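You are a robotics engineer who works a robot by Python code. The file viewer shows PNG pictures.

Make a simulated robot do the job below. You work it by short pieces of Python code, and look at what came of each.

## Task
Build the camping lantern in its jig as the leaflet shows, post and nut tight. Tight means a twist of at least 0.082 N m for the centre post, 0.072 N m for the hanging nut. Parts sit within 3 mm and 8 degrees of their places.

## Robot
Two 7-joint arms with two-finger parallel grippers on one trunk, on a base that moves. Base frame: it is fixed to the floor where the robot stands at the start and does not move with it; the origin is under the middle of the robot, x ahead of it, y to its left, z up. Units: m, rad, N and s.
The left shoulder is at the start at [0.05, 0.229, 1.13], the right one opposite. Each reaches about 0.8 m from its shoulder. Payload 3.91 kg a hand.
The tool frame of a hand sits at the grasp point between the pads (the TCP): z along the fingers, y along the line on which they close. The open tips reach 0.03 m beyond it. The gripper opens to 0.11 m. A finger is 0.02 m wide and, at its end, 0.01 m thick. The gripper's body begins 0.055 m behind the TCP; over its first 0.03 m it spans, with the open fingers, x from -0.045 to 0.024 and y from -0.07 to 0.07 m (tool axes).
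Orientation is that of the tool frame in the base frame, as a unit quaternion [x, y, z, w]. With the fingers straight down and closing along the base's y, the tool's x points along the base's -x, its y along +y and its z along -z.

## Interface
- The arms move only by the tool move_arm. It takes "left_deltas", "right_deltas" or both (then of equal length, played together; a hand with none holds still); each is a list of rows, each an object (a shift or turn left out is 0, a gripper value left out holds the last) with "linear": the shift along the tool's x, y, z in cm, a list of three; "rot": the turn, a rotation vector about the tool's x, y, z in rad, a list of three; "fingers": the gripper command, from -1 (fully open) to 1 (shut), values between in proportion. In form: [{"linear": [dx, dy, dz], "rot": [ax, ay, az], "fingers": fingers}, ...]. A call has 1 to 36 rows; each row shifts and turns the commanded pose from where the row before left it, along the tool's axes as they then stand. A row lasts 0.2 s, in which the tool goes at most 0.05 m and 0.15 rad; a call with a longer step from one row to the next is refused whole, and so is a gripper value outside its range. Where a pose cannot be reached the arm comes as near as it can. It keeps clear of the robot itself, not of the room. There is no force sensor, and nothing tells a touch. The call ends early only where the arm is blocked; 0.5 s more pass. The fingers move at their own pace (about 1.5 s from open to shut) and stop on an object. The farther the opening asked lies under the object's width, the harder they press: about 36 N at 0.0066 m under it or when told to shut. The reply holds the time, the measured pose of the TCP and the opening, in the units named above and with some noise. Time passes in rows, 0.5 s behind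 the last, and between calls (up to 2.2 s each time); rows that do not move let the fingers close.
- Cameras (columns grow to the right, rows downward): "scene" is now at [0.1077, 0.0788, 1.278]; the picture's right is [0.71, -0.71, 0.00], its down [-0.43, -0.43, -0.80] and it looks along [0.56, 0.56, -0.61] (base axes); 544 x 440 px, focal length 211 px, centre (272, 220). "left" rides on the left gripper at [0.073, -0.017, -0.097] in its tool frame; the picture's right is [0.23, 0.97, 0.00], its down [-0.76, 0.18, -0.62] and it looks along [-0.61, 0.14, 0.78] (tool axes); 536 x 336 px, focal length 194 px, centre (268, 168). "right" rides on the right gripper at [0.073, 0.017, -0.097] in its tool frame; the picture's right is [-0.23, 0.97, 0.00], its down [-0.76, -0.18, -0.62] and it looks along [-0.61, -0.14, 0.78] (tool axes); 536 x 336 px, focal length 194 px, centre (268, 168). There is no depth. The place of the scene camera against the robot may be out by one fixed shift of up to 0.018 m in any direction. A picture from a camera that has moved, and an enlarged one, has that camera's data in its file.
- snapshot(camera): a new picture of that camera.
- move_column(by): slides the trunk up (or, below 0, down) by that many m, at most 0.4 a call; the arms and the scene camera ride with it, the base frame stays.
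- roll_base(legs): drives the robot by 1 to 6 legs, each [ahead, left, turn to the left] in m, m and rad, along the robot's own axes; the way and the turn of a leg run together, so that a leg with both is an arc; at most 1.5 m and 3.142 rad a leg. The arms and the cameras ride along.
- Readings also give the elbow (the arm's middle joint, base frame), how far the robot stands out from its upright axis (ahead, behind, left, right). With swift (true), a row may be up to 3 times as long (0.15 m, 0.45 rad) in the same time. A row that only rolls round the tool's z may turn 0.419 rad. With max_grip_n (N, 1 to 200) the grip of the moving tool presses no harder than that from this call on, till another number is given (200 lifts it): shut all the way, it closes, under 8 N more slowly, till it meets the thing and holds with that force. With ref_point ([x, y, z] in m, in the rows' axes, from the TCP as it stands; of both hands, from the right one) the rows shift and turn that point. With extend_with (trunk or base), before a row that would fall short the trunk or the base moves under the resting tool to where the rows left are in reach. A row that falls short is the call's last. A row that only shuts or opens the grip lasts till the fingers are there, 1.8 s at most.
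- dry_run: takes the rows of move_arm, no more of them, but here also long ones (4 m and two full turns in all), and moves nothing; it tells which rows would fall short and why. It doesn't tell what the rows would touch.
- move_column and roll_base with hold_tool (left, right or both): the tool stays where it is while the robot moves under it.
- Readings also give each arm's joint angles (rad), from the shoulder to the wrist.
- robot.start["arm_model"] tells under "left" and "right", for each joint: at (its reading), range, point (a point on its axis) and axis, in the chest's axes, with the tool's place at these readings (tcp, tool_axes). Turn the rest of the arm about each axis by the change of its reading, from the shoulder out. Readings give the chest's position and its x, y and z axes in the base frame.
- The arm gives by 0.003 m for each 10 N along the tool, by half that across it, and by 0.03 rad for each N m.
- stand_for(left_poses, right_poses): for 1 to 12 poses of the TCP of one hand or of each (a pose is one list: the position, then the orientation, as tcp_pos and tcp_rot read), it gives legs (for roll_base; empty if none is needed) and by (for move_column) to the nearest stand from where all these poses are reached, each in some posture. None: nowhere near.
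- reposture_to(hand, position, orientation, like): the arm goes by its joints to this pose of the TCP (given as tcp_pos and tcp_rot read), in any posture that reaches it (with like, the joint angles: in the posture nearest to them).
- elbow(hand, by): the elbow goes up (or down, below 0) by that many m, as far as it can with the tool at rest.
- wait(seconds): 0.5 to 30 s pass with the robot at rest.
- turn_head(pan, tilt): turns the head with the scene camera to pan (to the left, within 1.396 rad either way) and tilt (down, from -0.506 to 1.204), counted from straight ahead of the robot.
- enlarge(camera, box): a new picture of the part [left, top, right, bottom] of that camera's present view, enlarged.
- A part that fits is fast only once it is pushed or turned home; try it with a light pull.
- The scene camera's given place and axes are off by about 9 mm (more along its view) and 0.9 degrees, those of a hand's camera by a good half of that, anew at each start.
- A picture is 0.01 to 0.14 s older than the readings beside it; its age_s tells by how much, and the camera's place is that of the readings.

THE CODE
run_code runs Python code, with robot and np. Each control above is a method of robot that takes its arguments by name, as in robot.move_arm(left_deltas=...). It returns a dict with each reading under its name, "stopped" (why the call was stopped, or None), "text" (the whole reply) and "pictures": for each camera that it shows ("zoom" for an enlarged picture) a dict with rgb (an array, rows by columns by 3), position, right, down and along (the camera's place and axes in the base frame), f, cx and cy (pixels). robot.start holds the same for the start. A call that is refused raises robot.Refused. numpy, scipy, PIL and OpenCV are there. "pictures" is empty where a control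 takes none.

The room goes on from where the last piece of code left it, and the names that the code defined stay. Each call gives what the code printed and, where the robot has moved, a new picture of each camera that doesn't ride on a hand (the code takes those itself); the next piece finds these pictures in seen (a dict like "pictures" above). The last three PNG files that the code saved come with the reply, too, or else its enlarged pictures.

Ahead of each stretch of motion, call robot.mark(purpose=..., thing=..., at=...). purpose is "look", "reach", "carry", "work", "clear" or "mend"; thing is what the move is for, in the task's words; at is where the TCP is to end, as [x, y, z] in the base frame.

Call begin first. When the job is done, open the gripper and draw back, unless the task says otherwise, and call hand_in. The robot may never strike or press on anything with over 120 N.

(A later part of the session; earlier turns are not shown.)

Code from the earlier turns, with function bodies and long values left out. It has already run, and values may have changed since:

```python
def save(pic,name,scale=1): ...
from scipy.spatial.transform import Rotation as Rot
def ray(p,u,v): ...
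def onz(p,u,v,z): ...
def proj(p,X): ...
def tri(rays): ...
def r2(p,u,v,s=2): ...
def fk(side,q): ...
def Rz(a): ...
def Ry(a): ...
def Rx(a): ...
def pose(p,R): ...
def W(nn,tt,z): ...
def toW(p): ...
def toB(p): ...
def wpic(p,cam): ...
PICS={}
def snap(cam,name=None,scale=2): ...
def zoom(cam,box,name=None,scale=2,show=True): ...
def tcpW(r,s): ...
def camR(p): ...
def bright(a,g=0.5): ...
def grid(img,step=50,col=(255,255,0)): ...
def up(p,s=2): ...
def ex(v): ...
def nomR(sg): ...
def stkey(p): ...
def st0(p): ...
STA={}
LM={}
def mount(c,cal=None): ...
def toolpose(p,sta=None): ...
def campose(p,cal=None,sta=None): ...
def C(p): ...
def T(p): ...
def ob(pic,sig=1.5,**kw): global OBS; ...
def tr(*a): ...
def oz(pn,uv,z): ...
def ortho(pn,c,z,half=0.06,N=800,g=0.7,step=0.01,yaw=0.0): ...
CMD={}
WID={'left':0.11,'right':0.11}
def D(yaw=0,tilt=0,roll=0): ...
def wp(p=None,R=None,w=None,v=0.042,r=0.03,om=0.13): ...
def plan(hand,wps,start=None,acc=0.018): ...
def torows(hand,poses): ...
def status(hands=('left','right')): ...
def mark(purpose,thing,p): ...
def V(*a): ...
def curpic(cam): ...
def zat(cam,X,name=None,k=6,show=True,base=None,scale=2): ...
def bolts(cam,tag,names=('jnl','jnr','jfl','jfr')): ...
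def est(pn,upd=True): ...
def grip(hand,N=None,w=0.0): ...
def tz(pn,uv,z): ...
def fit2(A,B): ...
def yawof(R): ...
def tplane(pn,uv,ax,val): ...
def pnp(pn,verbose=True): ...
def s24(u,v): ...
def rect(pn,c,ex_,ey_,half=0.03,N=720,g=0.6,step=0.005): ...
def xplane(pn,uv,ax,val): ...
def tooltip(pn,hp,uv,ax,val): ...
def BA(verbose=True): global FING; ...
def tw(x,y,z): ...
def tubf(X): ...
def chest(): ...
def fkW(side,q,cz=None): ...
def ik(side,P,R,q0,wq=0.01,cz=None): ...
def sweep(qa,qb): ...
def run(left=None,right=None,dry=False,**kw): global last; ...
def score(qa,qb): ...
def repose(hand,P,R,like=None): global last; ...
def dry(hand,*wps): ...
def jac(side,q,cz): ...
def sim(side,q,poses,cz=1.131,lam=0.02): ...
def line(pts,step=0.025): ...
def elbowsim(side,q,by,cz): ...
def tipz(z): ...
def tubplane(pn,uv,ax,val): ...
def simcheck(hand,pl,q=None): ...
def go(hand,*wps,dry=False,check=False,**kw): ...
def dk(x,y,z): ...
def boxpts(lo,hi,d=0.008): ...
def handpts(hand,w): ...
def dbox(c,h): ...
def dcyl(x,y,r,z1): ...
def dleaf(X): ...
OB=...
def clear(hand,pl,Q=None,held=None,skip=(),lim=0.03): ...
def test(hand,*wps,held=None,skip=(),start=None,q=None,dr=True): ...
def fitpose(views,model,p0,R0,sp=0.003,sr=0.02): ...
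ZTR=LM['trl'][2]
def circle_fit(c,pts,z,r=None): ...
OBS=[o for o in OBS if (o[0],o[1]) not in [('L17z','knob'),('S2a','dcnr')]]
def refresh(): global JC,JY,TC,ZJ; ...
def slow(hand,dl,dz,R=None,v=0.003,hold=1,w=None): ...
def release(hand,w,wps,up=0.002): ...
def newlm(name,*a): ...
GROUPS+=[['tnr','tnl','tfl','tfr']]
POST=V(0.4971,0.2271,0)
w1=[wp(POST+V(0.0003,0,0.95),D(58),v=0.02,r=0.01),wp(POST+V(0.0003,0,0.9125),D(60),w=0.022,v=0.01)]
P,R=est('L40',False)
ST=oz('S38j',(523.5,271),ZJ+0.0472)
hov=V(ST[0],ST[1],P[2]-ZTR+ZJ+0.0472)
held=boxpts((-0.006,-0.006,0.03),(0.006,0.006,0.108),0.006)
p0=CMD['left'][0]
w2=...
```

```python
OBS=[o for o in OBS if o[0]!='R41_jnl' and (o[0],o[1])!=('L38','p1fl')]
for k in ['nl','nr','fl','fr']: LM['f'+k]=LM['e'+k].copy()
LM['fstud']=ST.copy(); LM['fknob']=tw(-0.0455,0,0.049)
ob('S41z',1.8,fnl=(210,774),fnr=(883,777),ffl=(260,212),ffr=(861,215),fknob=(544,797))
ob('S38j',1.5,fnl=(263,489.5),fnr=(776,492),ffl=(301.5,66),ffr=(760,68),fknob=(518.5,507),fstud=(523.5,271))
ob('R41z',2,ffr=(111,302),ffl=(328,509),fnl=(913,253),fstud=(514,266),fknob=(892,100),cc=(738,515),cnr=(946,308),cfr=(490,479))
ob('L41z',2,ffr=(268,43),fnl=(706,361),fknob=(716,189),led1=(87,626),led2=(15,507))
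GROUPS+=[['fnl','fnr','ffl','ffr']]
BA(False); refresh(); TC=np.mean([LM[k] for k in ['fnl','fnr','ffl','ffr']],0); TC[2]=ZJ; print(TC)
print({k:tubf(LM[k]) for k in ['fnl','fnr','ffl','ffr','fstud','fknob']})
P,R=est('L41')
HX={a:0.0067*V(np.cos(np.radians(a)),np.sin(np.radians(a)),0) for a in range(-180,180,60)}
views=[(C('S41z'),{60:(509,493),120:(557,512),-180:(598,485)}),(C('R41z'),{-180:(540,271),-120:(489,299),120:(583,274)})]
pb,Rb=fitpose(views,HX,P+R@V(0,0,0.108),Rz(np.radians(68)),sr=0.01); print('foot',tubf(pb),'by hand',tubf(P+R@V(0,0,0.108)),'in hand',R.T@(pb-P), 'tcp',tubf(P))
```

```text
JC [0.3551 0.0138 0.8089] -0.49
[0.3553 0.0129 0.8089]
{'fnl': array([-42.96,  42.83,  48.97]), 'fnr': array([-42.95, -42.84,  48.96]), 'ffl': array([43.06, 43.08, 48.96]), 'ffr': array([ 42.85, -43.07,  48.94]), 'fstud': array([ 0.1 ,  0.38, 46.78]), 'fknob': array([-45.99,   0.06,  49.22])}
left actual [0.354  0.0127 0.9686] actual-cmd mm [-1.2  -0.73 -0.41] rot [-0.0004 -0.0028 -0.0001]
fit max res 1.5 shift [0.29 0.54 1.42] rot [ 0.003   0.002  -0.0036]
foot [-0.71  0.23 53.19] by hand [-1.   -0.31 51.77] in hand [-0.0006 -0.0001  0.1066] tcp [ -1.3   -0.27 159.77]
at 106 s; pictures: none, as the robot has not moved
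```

```python
slow('left',(0.3,-0.1),-10.0,v=0.003)
def lookpost(tag,show=True):
    snap('left','L'+tag); bolts('left','L'+tag); pnp('L'+tag,False); P,R=est('L'+tag)
    zat('right',tw(0,0,0.06),'R'+tag+'z',k=5,show=show); STA[stkey(PICS['R'+tag+'z'])]=STA[stkey(PICS['R41z'])].copy()
    bolts('scene','S'+tag); zat('scene',tw(0,0,0.06),'S'+tag+'z',k=8,show=show); pnp('S'+tag+'z',False)
    print('tcp',tubf(P),'yaw',round(yawof(R),1),'foot by hand',tubf(P+R@V(-0.0006,-0.0001,0.1066))); return P,R
lookpost('42');
```

```text
left t 106.9 P [0.3567 0.0136 0.9598] err mm [1.2 0.3 0.8] rot err [-0.0019 -0.0008 -0.0014] w 0.0114 q [1.513, 0.332, -1.468, 1.951, 1.55, -1.669, 2.801] elbow [0.349 0.312 1.12 ] chest z 1.135
left bolts {'jnl': [0.53, -0.41, 5361], 'jnr': [0.44, -0.56, 4969], 'jfr': [0.51, -0.74, 5179]}
left actual [0.3551 0.0131 0.9593] actual-cmd mm [-0.4  -0.16  0.26] rot [ 0.0002 -0.0017 -0.0012]
scene bolts {'jnl': [-0.07, -0.2, 5477], 'jnr': [-0.21, -0.12, 5356], 'jfl': [-0.23, -0.16, 5577], 'jfr': [-0.25, -0.17, 5696]}
tcp [ -0.21   0.21 150.44] yaw 67.9 foot by hand [ 0.29  0.75 43.84]
at 107 s; pictures: scene, L42.png, R42z.png, S42z.png
```

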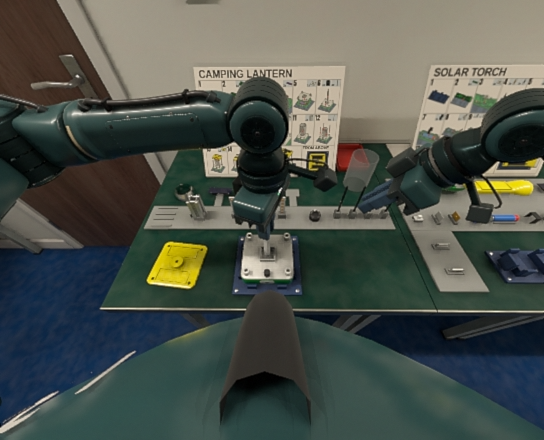

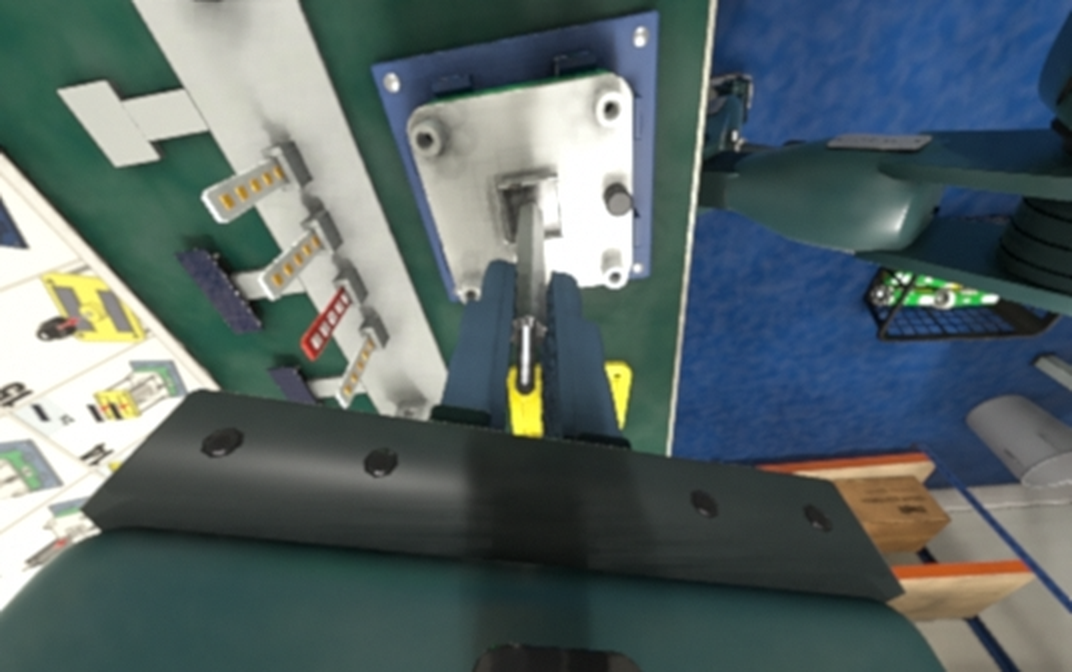

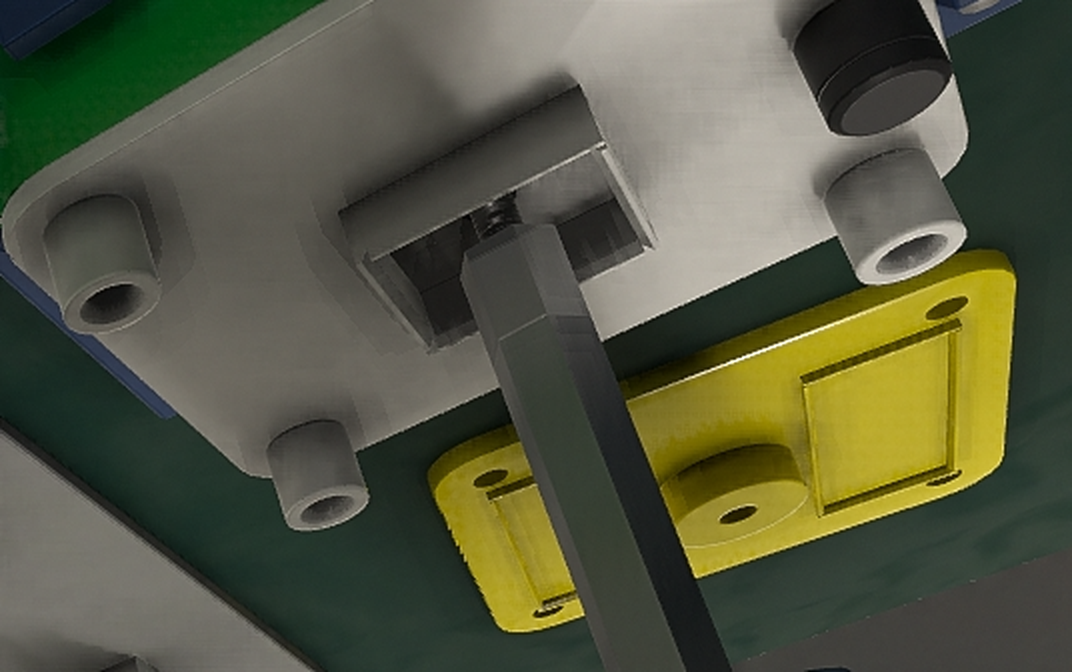

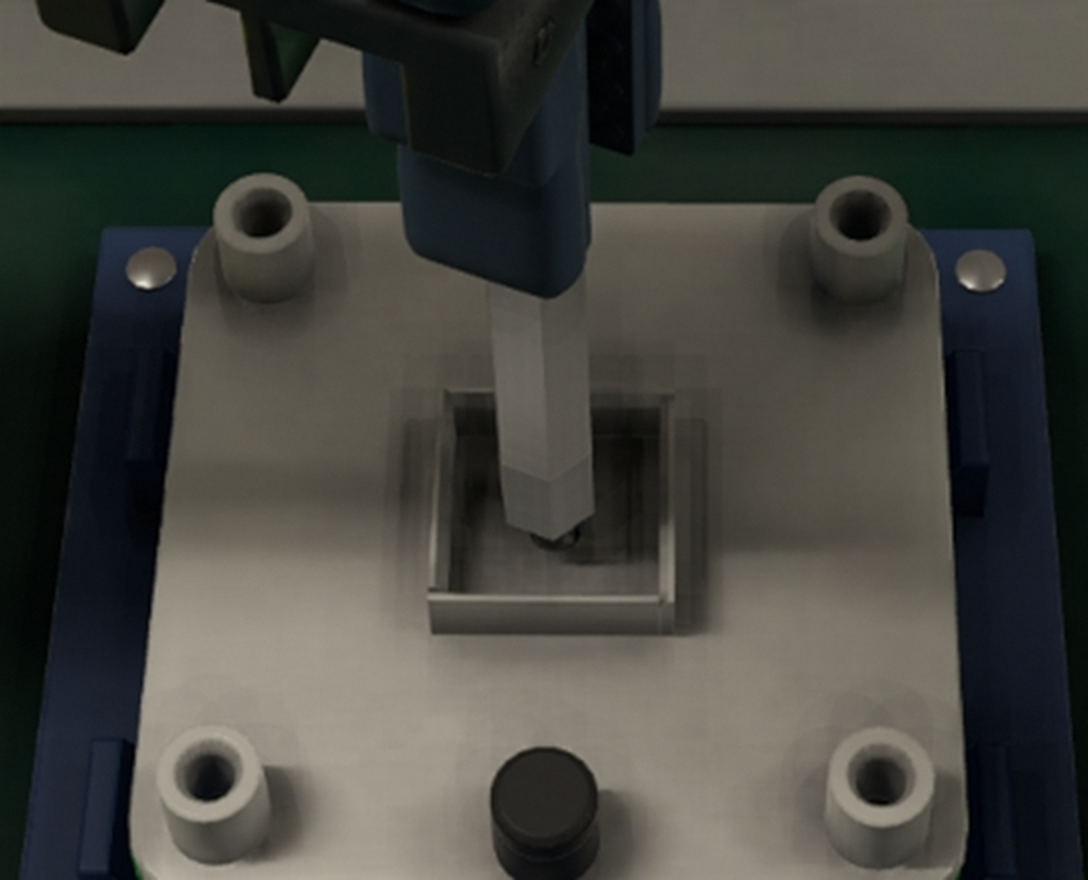

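```python
slow('left',(0.0,-0.3),-5.0,v=0.002)
lookpost('43');
```

```text
left t 108.0 P [0.3549 0.0134 0.9562] err mm [-0.6  0.4  2.2] rot err [-0.0011 -0.0026 -0.0014] w 0.0114 q [1.504, 0.335, -1.475, 1.958, 1.539, -1.662, 2.803] elbow [0.347 0.315 1.119] chest z 1.135
left bolts {'jnr': [0.57, -0.37, 4953], 'jfr': [0.61, -0.48, 5135]}
left actual [0.3542 0.0139 0.955 ] actual-cmd mm [-1.35  0.9   0.91] rot [-0.0017 -0.003  -0.0007]
scene bolts {'jnl': [-0.0, -0.21, 5477], 'jnr': [-0.13, -0.17, 5356], 'jfl': [-0.16, -0.22, 5605], 'jfr': [-0.15, -0.21, 5694]}
tcp [ -1.16   0.96 146.09] yaw 68.0 foot by hand [-0.53  1.31 39.49]
at 108 s; pictures: scene, L43.png, R43z.png, S43z.png
```

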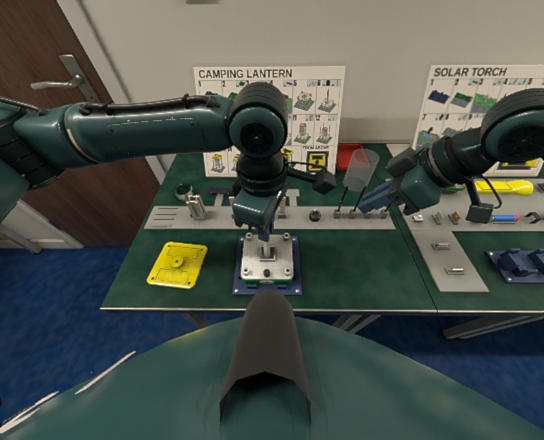

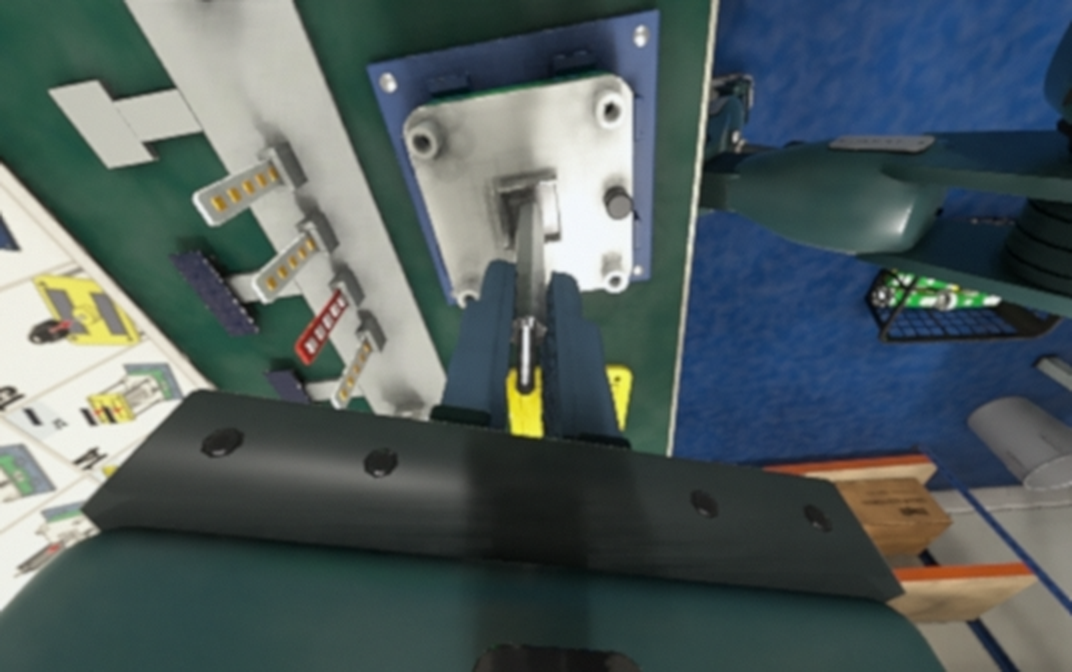

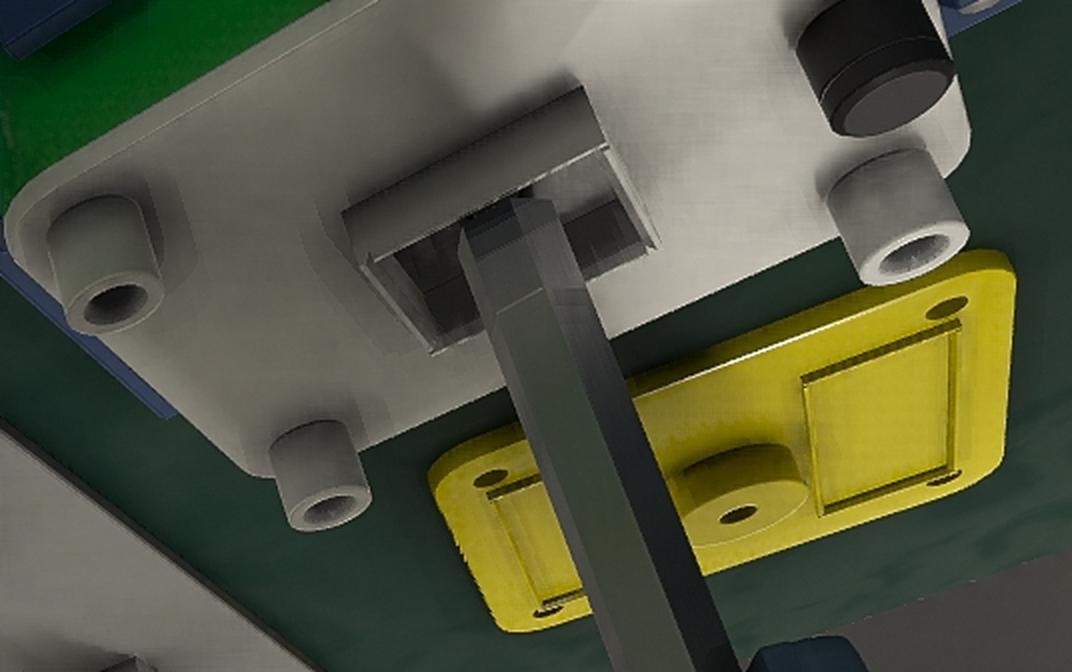

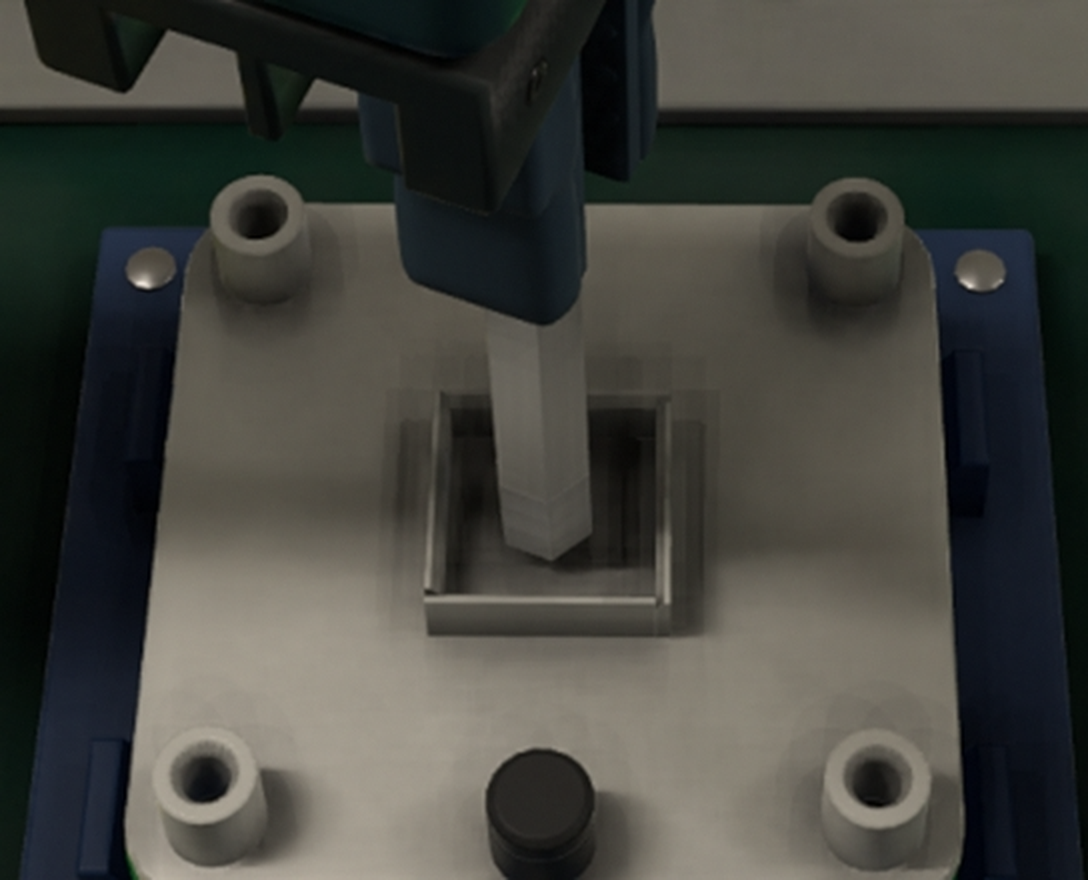

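```python
status()
```

```text
left t 108.0 P [0.3549 0.0134 0.9562] err mm [-0.6  0.4  2.2] rot err [-0.0011 -0.0026 -0.0014] w 0.0114 q [1.504, 0.335, -1.475, 1.958, 1.539, -1.662, 2.803] elbow [0.347 0.315 1.119] chest z 1.135
right t 108.0 P [ 0.4003 -0.1898  0.9745] err mm [ 0.3  0.2 -0.5] rot err [ 0.0012 -0.0008 -0.0019] w 0.0152 q [1.396, 1.225, -1.363, 2.238, 1.553, -1.114, -0.005] elbow [ 0.173 -0.516  1.117] chest z 1.135
at 108 s; pictures: none, as the robot has not moved
```

```python
P,R=lookpost('46')
print(CMD['left'][0], yawof(CMD['left'][1]))
```

```text
left bolts {'jnr': [0.0, 0.02, 4947], 'jfr': [0.02, -0.07, 5157]}
left actual [0.3541 0.0139 0.9549] actual-cmd mm [-1.36  0.91  0.9 ] rot [-0.0017 -0.003  -0.0006]
scene bolts {'jnl': [0.06, -0.0, 5467], 'jnr': [-0.04, 0.01, 5344], 'jfl': [-0.04, 0.01, 5588], 'jfr': [-0.03, -0.02, 5689]}
tcp [ -1.17   0.97 146.08] yaw 68.0 foot by hand [-0.54  1.32 39.48]
[0.3555 0.013  0.954 ] 68.00000000000003
at 108 s; pictures: L46.png, R46z.png, S46z.png
```

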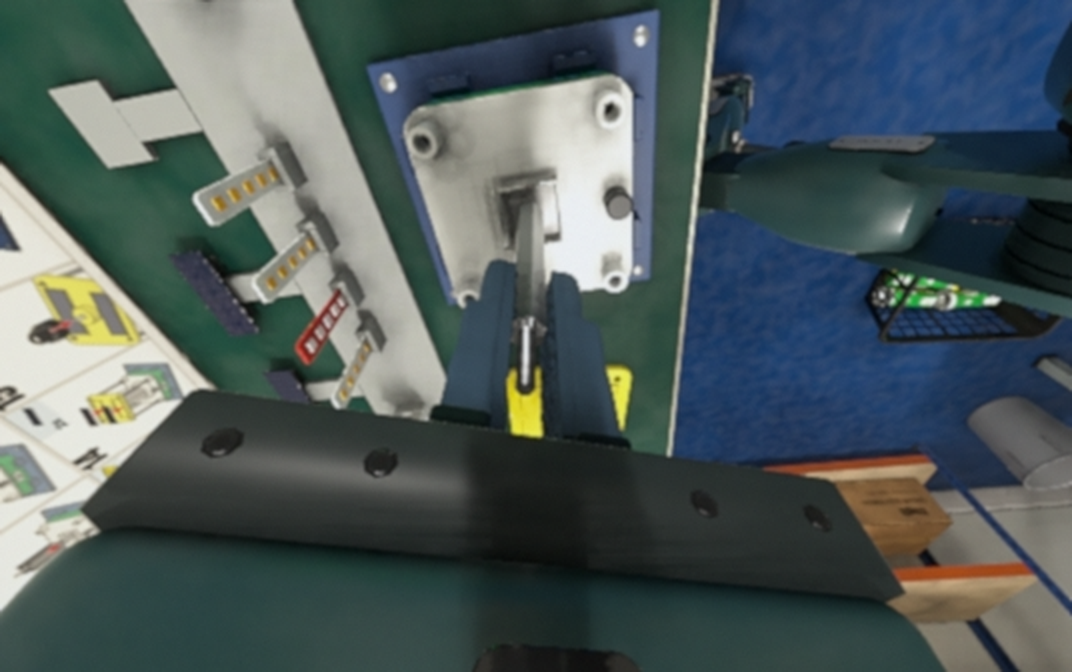

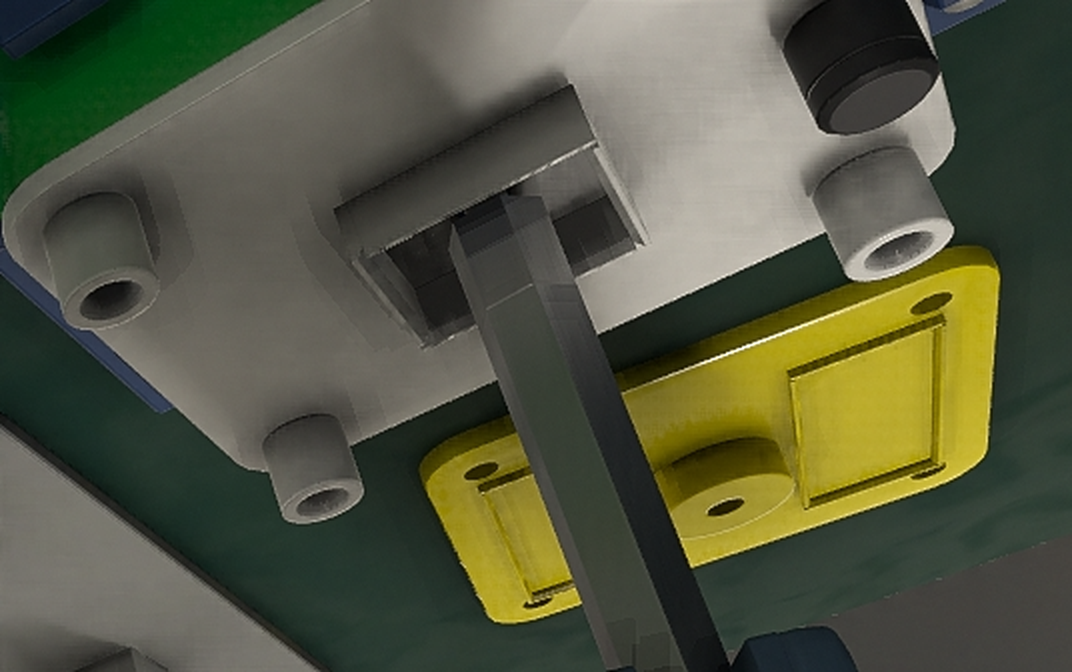

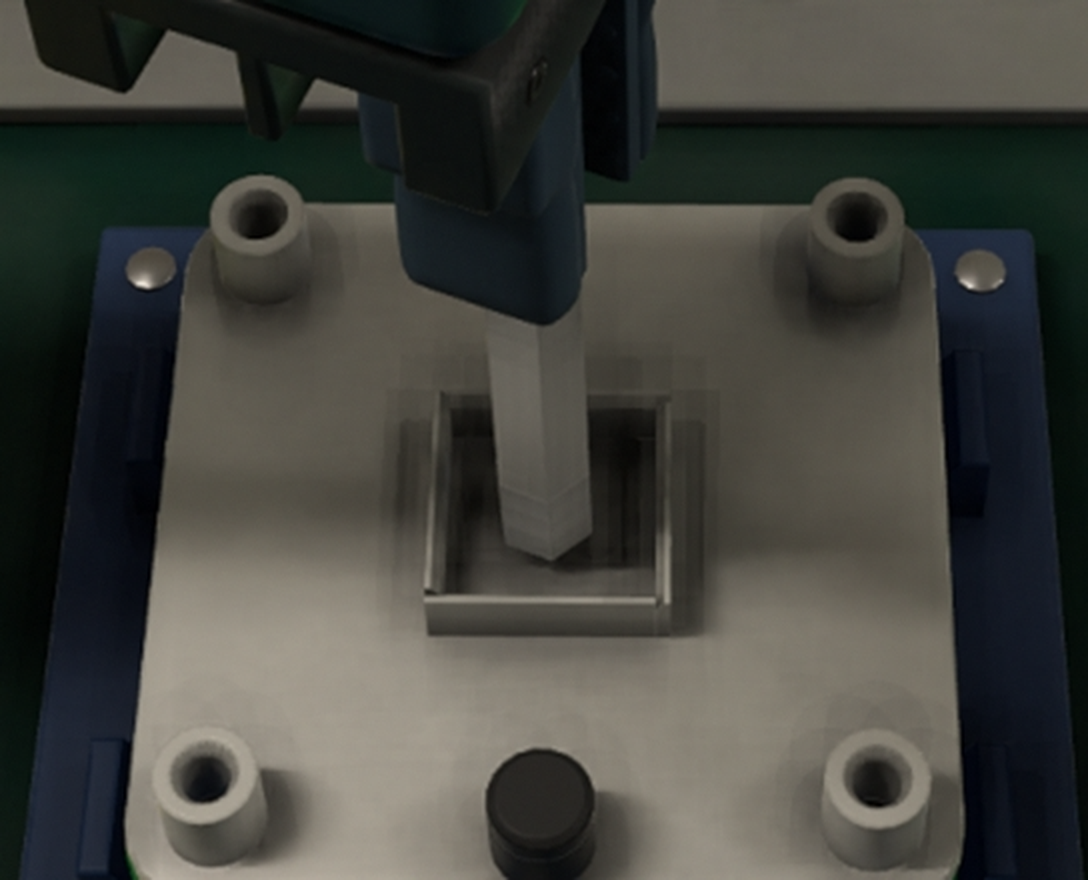

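```python
FOOT=V(-0.0006,-0.0001,0.1066)
def turnrows(hand,ax0,ax1,y0,y1,off,om=0.14):
    "turn about the vertical line through the held thing; ax: command point on that line at TCP height"
    N=int(np.ceil(abs(np.radians(y1-y0))/om)); out=[]
    for i in range(1,N+1):
        f=i/N; R=D(y0+(y1-y0)*f); out.append((ax0+(ax1-ax0)*f-R@V(off[0],off[1],0),R,WID[hand]))
    return out
AX0=CMD['left'][0]+CMD['left'][1]@V(FOOT[0],FOOT[1],0)
AX1=AX0+V(0.0003,-0.0005,-0.0012)
pl=turnrows('left',AX0,AX1,68,-52,FOOT)
mark('work','centre post',pl[-1][0])
run(left=pl)
P,R=lookpost('47')
```

```text
left t 111.4 P [0.3536 0.013  0.9532] err mm [-2.3 -0.6  0.4] rot err [ 0.      0.     -0.0015] w 0.0114 q [1.503, 0.337, -1.492, 1.957, 1.532, -1.648, 0.703] elbow [0.346 0.314 1.119] chest z 1.1395
left bolts {'jnr': [-0.77, -0.39, 4998], 'jfl': [-0.46, -1.3, 5184]}
left actual [0.3545 0.0139 0.9531] actual-cmd mm [-1.29  0.39  0.23] rot [ 0.0003 -0.0012 -0.0034]
scene bolts {'jnl': [-0.12, -0.16, 5514], 'jnr': [-0.12, -0.12, 5356], 'jfl': [-0.23, -0.16, 5671], 'jfr': [-0.17, -0.09, 5688]}
tcp [ -0.77   1.   144.21] yaw -52.2 foot by hand [-0.36  0.51 37.61]
at 111 s; pictures: scene, L47.png, R47z.png, S47z.png
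```

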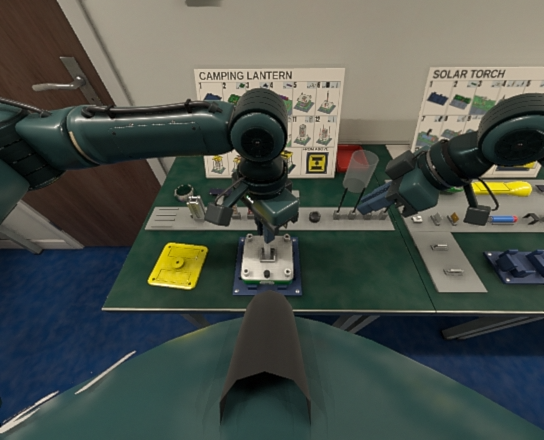

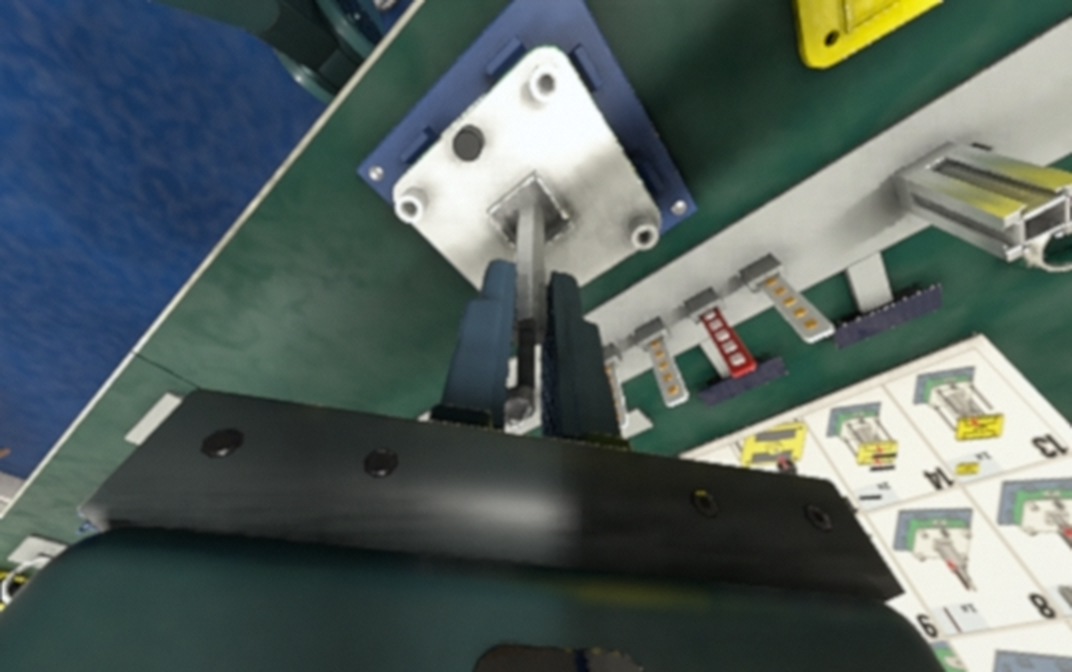

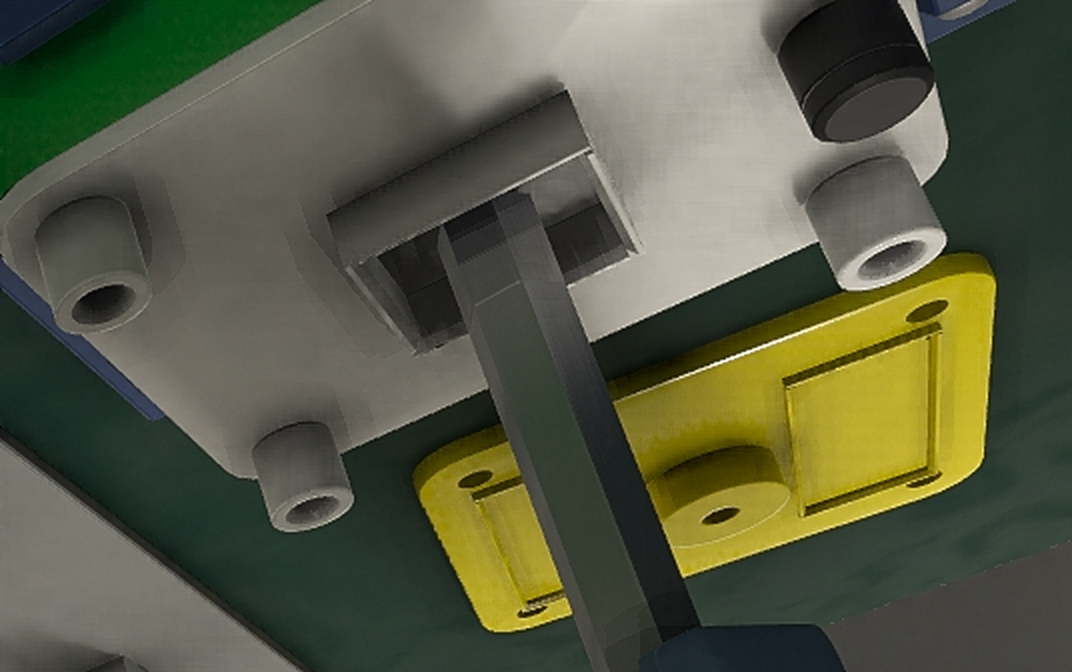

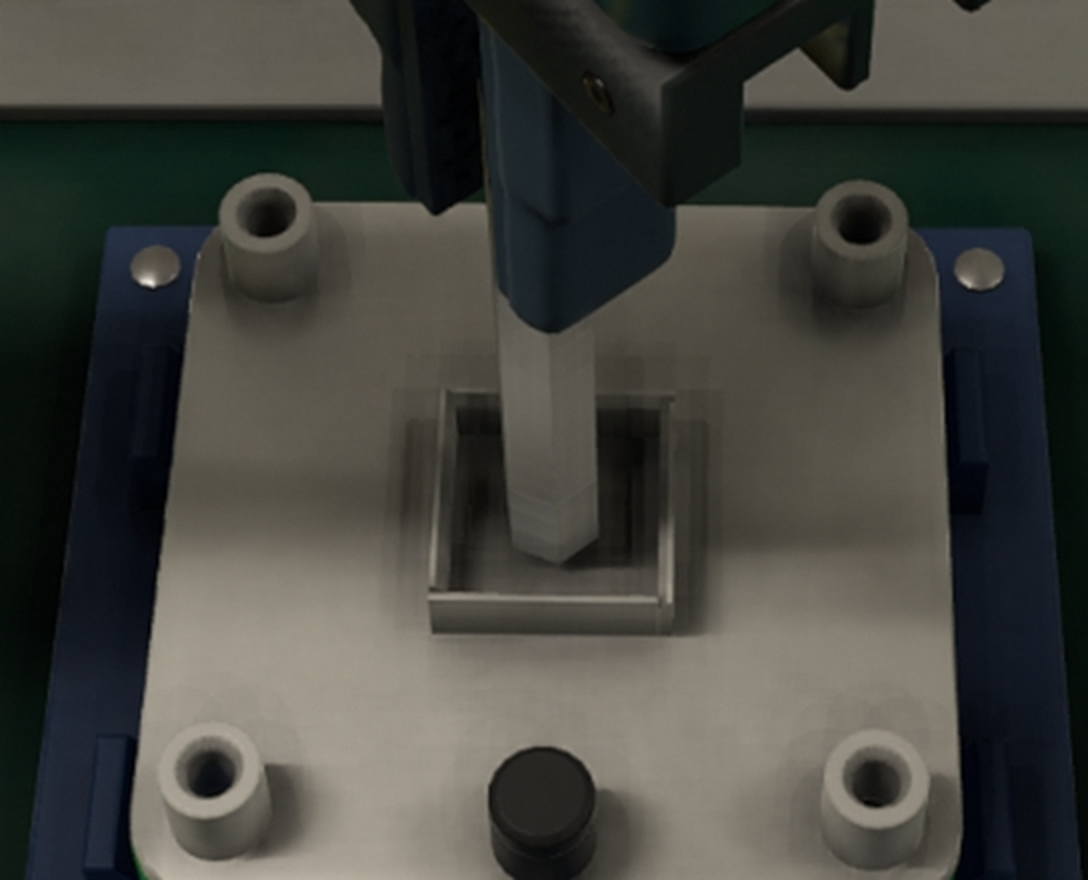

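```python
AX2=AX1+V(0.0002,-0.0002,-0.0014)
pl=turnrows('left',AX1,AX2,-52,-232,FOOT,om=0.145)
mark('work','centre post',pl[-1][0])
run(left=pl)
P,R=lookpost('48')
```

```text
left t 116.1 P [0.3564 0.0121 0.9534] err mm [-0.2 -0.2  2. ] rot err [ 0.0032 -0.0024  0.0004] w 0.0114 q [1.52, 0.332, -1.52, 1.946, 1.538, -1.623, -2.438] elbow [0.345 0.313 1.126] chest z 1.1408
left bolts {'jnr': [0.05, -0.48, 4910], 'jfl': [0.39, -0.73, 5413]}
left actual [0.3558 0.0123 0.9527] actual-cmd mm [-0.77  0.03  1.28] rot [ 0.0037 -0.0013 -0.0004]
scene bolts {'jnl': [-0.02, -0.18, 5475], 'jnr': [-0.1, -0.1, 5413], 'jfl': [-0.15, -0.16, 5724], 'jfr': [-0.16, -0.07, 5694]}
tcp [  0.54  -0.61 143.86] yaw -232.0 foot by hand [ 0.38  0.31 37.27]
at 116 s; pictures: scene, L48.png, R48z.png, S48z.png
```

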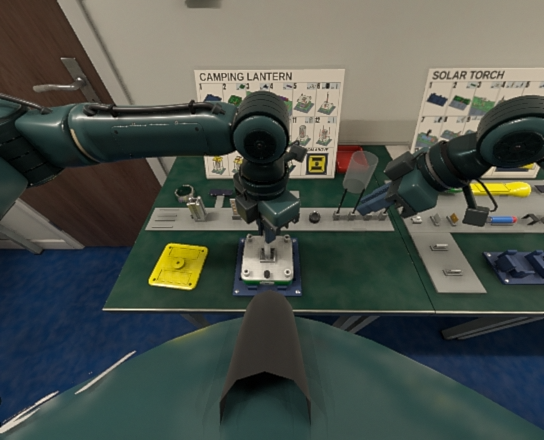

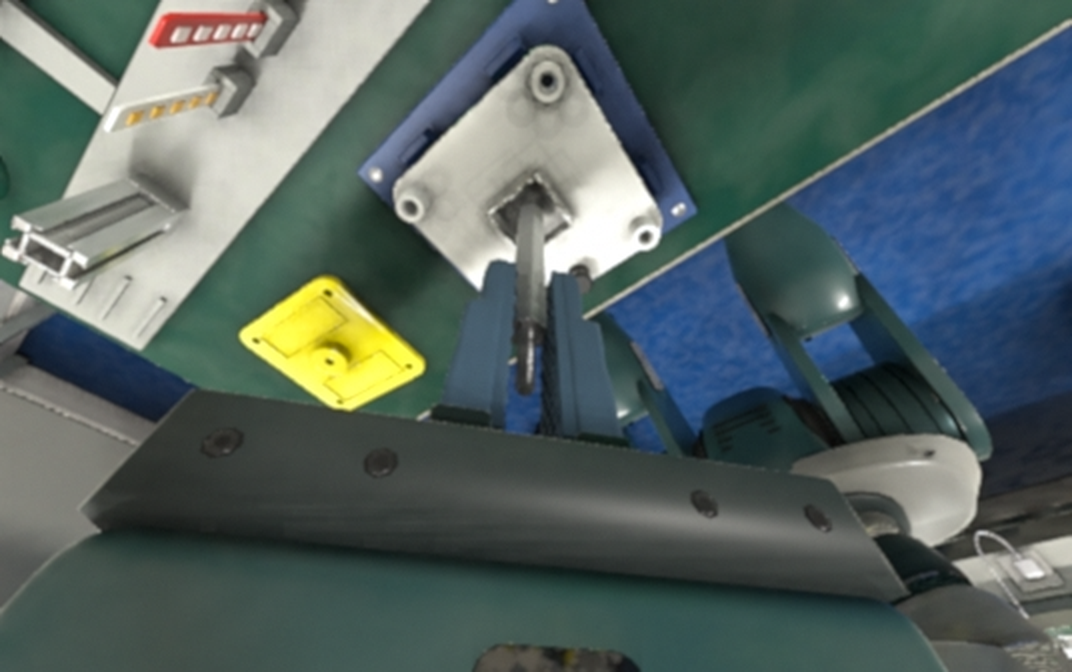

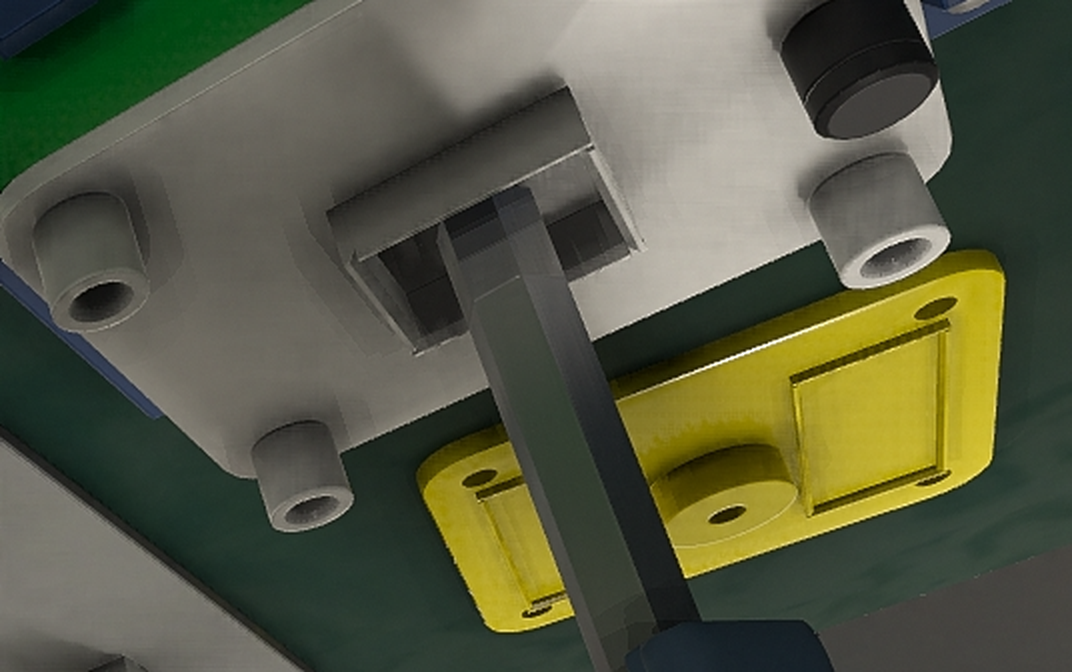

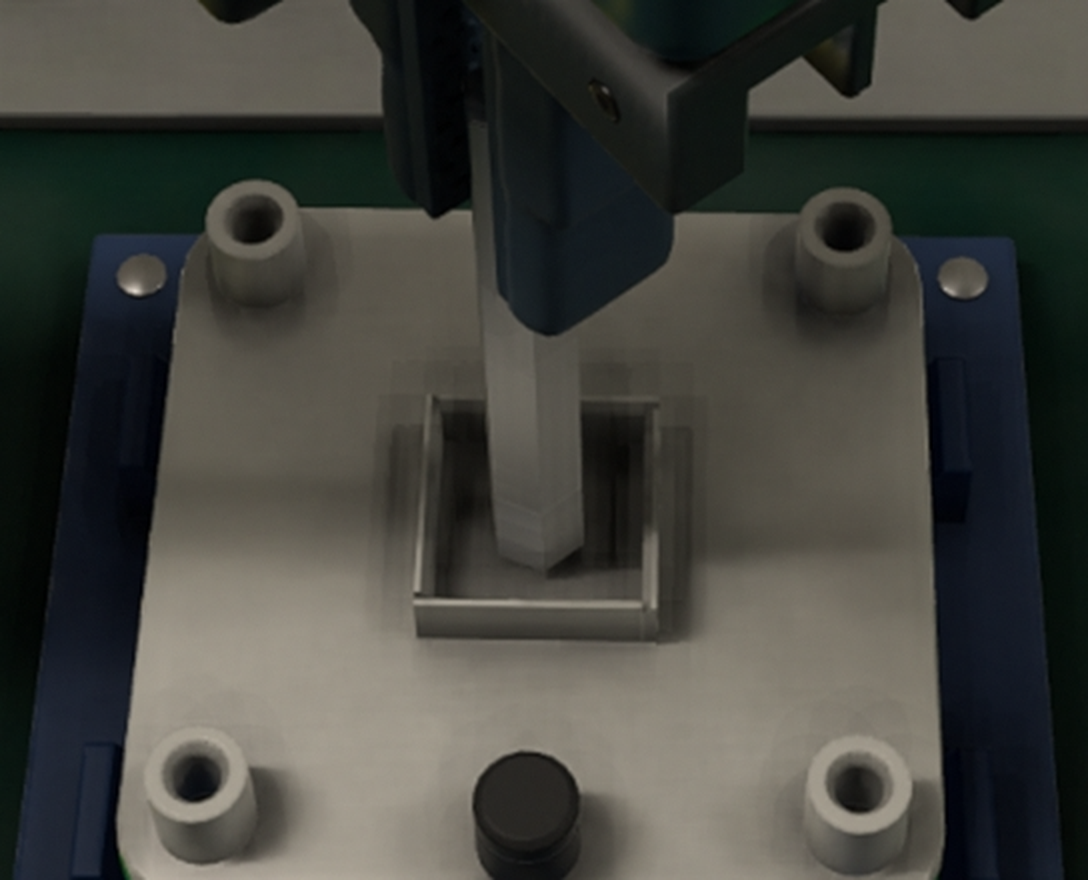

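```python
from scipy import ndimage as ndi
from scipy.optimize import minimize
def ringfit(pn,c,z,radii,search=0.002,arc=None):
    "centre of concentric circular edges in the plane z (gradient match)"
    half=max(radii)+search+0.0015;N=int(2*half/0.00008);s=2*half/N
    im=ortho(pn,c,z,half,N,g=0.7,step=0).astype(float).mean(-1)
    gy=ndi.gaussian_filter(im,2.0,order=(1,0));gx=ndi.gaussian_filter(im,2.0,order=(0,1))
    th=np.linspace(0,2*np.pi,90,endpoint=False)
    def sc(d):
        t=0
        for r in radii:
            u=N/2-0.5+(-d[1]/1000+r*np.cos(th))/s;v=N/2-0.5+(-d[0]/1000+r*np.sin(th))/s
            g=ndi.map_coordinates(gx,[v,u],order=1)*np.cos(th)+ndi.map_coordinates(gy,[v,u],order=1)*np.sin(th)
            t+=np.sqrt(np.abs(g)+0.05).mean()
        return -t
    gr=np.arange(-search*1000,search*1000+0.01,0.2)
    b=min(((sc((a,b_)),a,b_) for a in gr for b_ in gr))
    r=minimize(sc,[b[1]+0.01,b[2]+0.01],method='Nelder-Mead',options=dict(xatol=0.01,initial_simplex=np.array([[b[1],b[2]],[b[1]+.15,b[2]],[b[1],b[2]+.15]])))
    return V(c[0]+r.x[0]/1000,c[1]+r.x[1]/1000,z),-r.fun
SK=[(-1,1),(-1,-1),(1,1),(1,-1)]
def tubpose(pn,which=SK,verbose=True):
    A=np.array([V(0.043*a,0.043*b) for a,b in which]);Bp=[]
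    for a,b in which:
        c=tw(0.043*a,0.043*b,0.049);X,sc=ringfit(pn,c,c[2],[0.0065]);Bp.append(X[:2])
    Bp=np.array(Bp);Am=A-A.mean(0);Bm=Bp-Bp.mean(0)
    ya=np.arctan2((Am[:,0]*Bm[:,1]-Am[:,1]*Bm[:,0]).sum(),(Am*Bm).sum());R2=Rz(ya)[:2,:2];c=Bp.mean(0)-R2@A.mean(0)
    if verbose: print(pn,'deck centre',c.round(4),'yaw',np.degrees(ya).round(2),'res',((Bp-c-A@R2.T)*1000).round(2).tolist())
    return c,ya
for t in ['46','47','48']: tubpose('S'+t+'z')
for t,uv in [('46',(550,560)),('47',(558,563)),('48',(543,573))]:
    c,ya=tubpose('S'+t+'z',verbose=False)
    X=xplane('S'+t+'z',uv,0,c[0]-0.0067); print(t,(X-V(c[0],c[1],ZJ))*1000)
```

```text
S46z deck centre [0.3553 0.0135] yaw -0.52 res [[-0.24, -0.12], [-0.24, 0.08], [0.28, 0.08], [0.2, -0.04]]
S47z deck centre [0.3553 0.0132] yaw -1.03 res [[-0.26, -0.1], [-0.25, 0.1], [0.27, 0.06], [0.24, -0.06]]
S48z deck centre [0.3558 0.0132] yaw -1.1 res [[-0.23, -0.11], [-0.29, 0.04], [0.31, 0.11], [0.21, -0.04]]
46 [-6.7     0.0488 38.6852]
47 [-6.7    -0.5062 37.3847]
48 [-6.7    -0.4201 36.0772]
at 116 s; pictures: none, as the robot has not moved
```

```python
def rolls(P,y0,y1,w,om=0.40):
    N=int(np.ceil(abs(np.radians(y1-y0))/om)); return [(P,D(y0+(y1-y0)*i/N),w) for i in range(1,N+1)]
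def torows(hand,poses):
    P,R=CMD[hand];rows=[]
    for p,Rn,w in poses:
        lin=R.T@(p-P)*100; rv=Rot.from_matrix(R.T@Rn).as_rotvec(); lin[np.abs(lin)<1e-9]=0; rv[np.abs(rv)<1e-9]=0
        rows.append(dict(linear=[float(x) for x in lin],rot=[float(x) for x in rv],fingers=float(np.clip(1-w/0.055,-1,1))))
        P,R=p,Rn
    return rows
P0,R0=CMD['left']; PA=V(0.3564,0.0128,P0[2]+0.0008)
mark('work','centre post',PA)
pl=[(P0,R0,0.022),(PA,R0,0.022)]+rolls(PA,-232,68,0.022)+[(PA,D(68),0.022)]
run(left=pl)
P,R=lookpost('49')
```

```text
left t 120.2 P [0.3565 0.0111 0.953 ] err mm [ 0.1 -1.7  0.8] rot err [ 0.0003  0.0045 -0.0014] w 0.0223 q [1.459, 0.328, -1.452, 1.946, 1.506, -1.686, 2.794] elbow [0.347 0.312 1.11 ] chest z 1.1398
left bolts {'jnl': [0.53, -0.65, 5390], 'jnr': [0.6, -0.97, 4981], 'jfr': [0.84, -0.99, 5150]}
left actual [0.3558 0.0128 0.9518] actual-cmd mm [-0.57 -0.03 -0.49] rot [0.0013 0.0034 0.0006]
scene bolts {'jnl': [-0.11, -0.22, 5468], 'jnr': [-0.15, -0.15, 5388], 'jfl': [-0.22, -0.16, 5644], 'jfr': [-0.19, -0.12, 5592]}
tcp [  0.53  -0.14 142.89] yaw 68.0 foot by hand [ 0.48  0.51 36.3 ]
at 120 s; pictures: scene, L49.png, R49z.png, S49z.png
```

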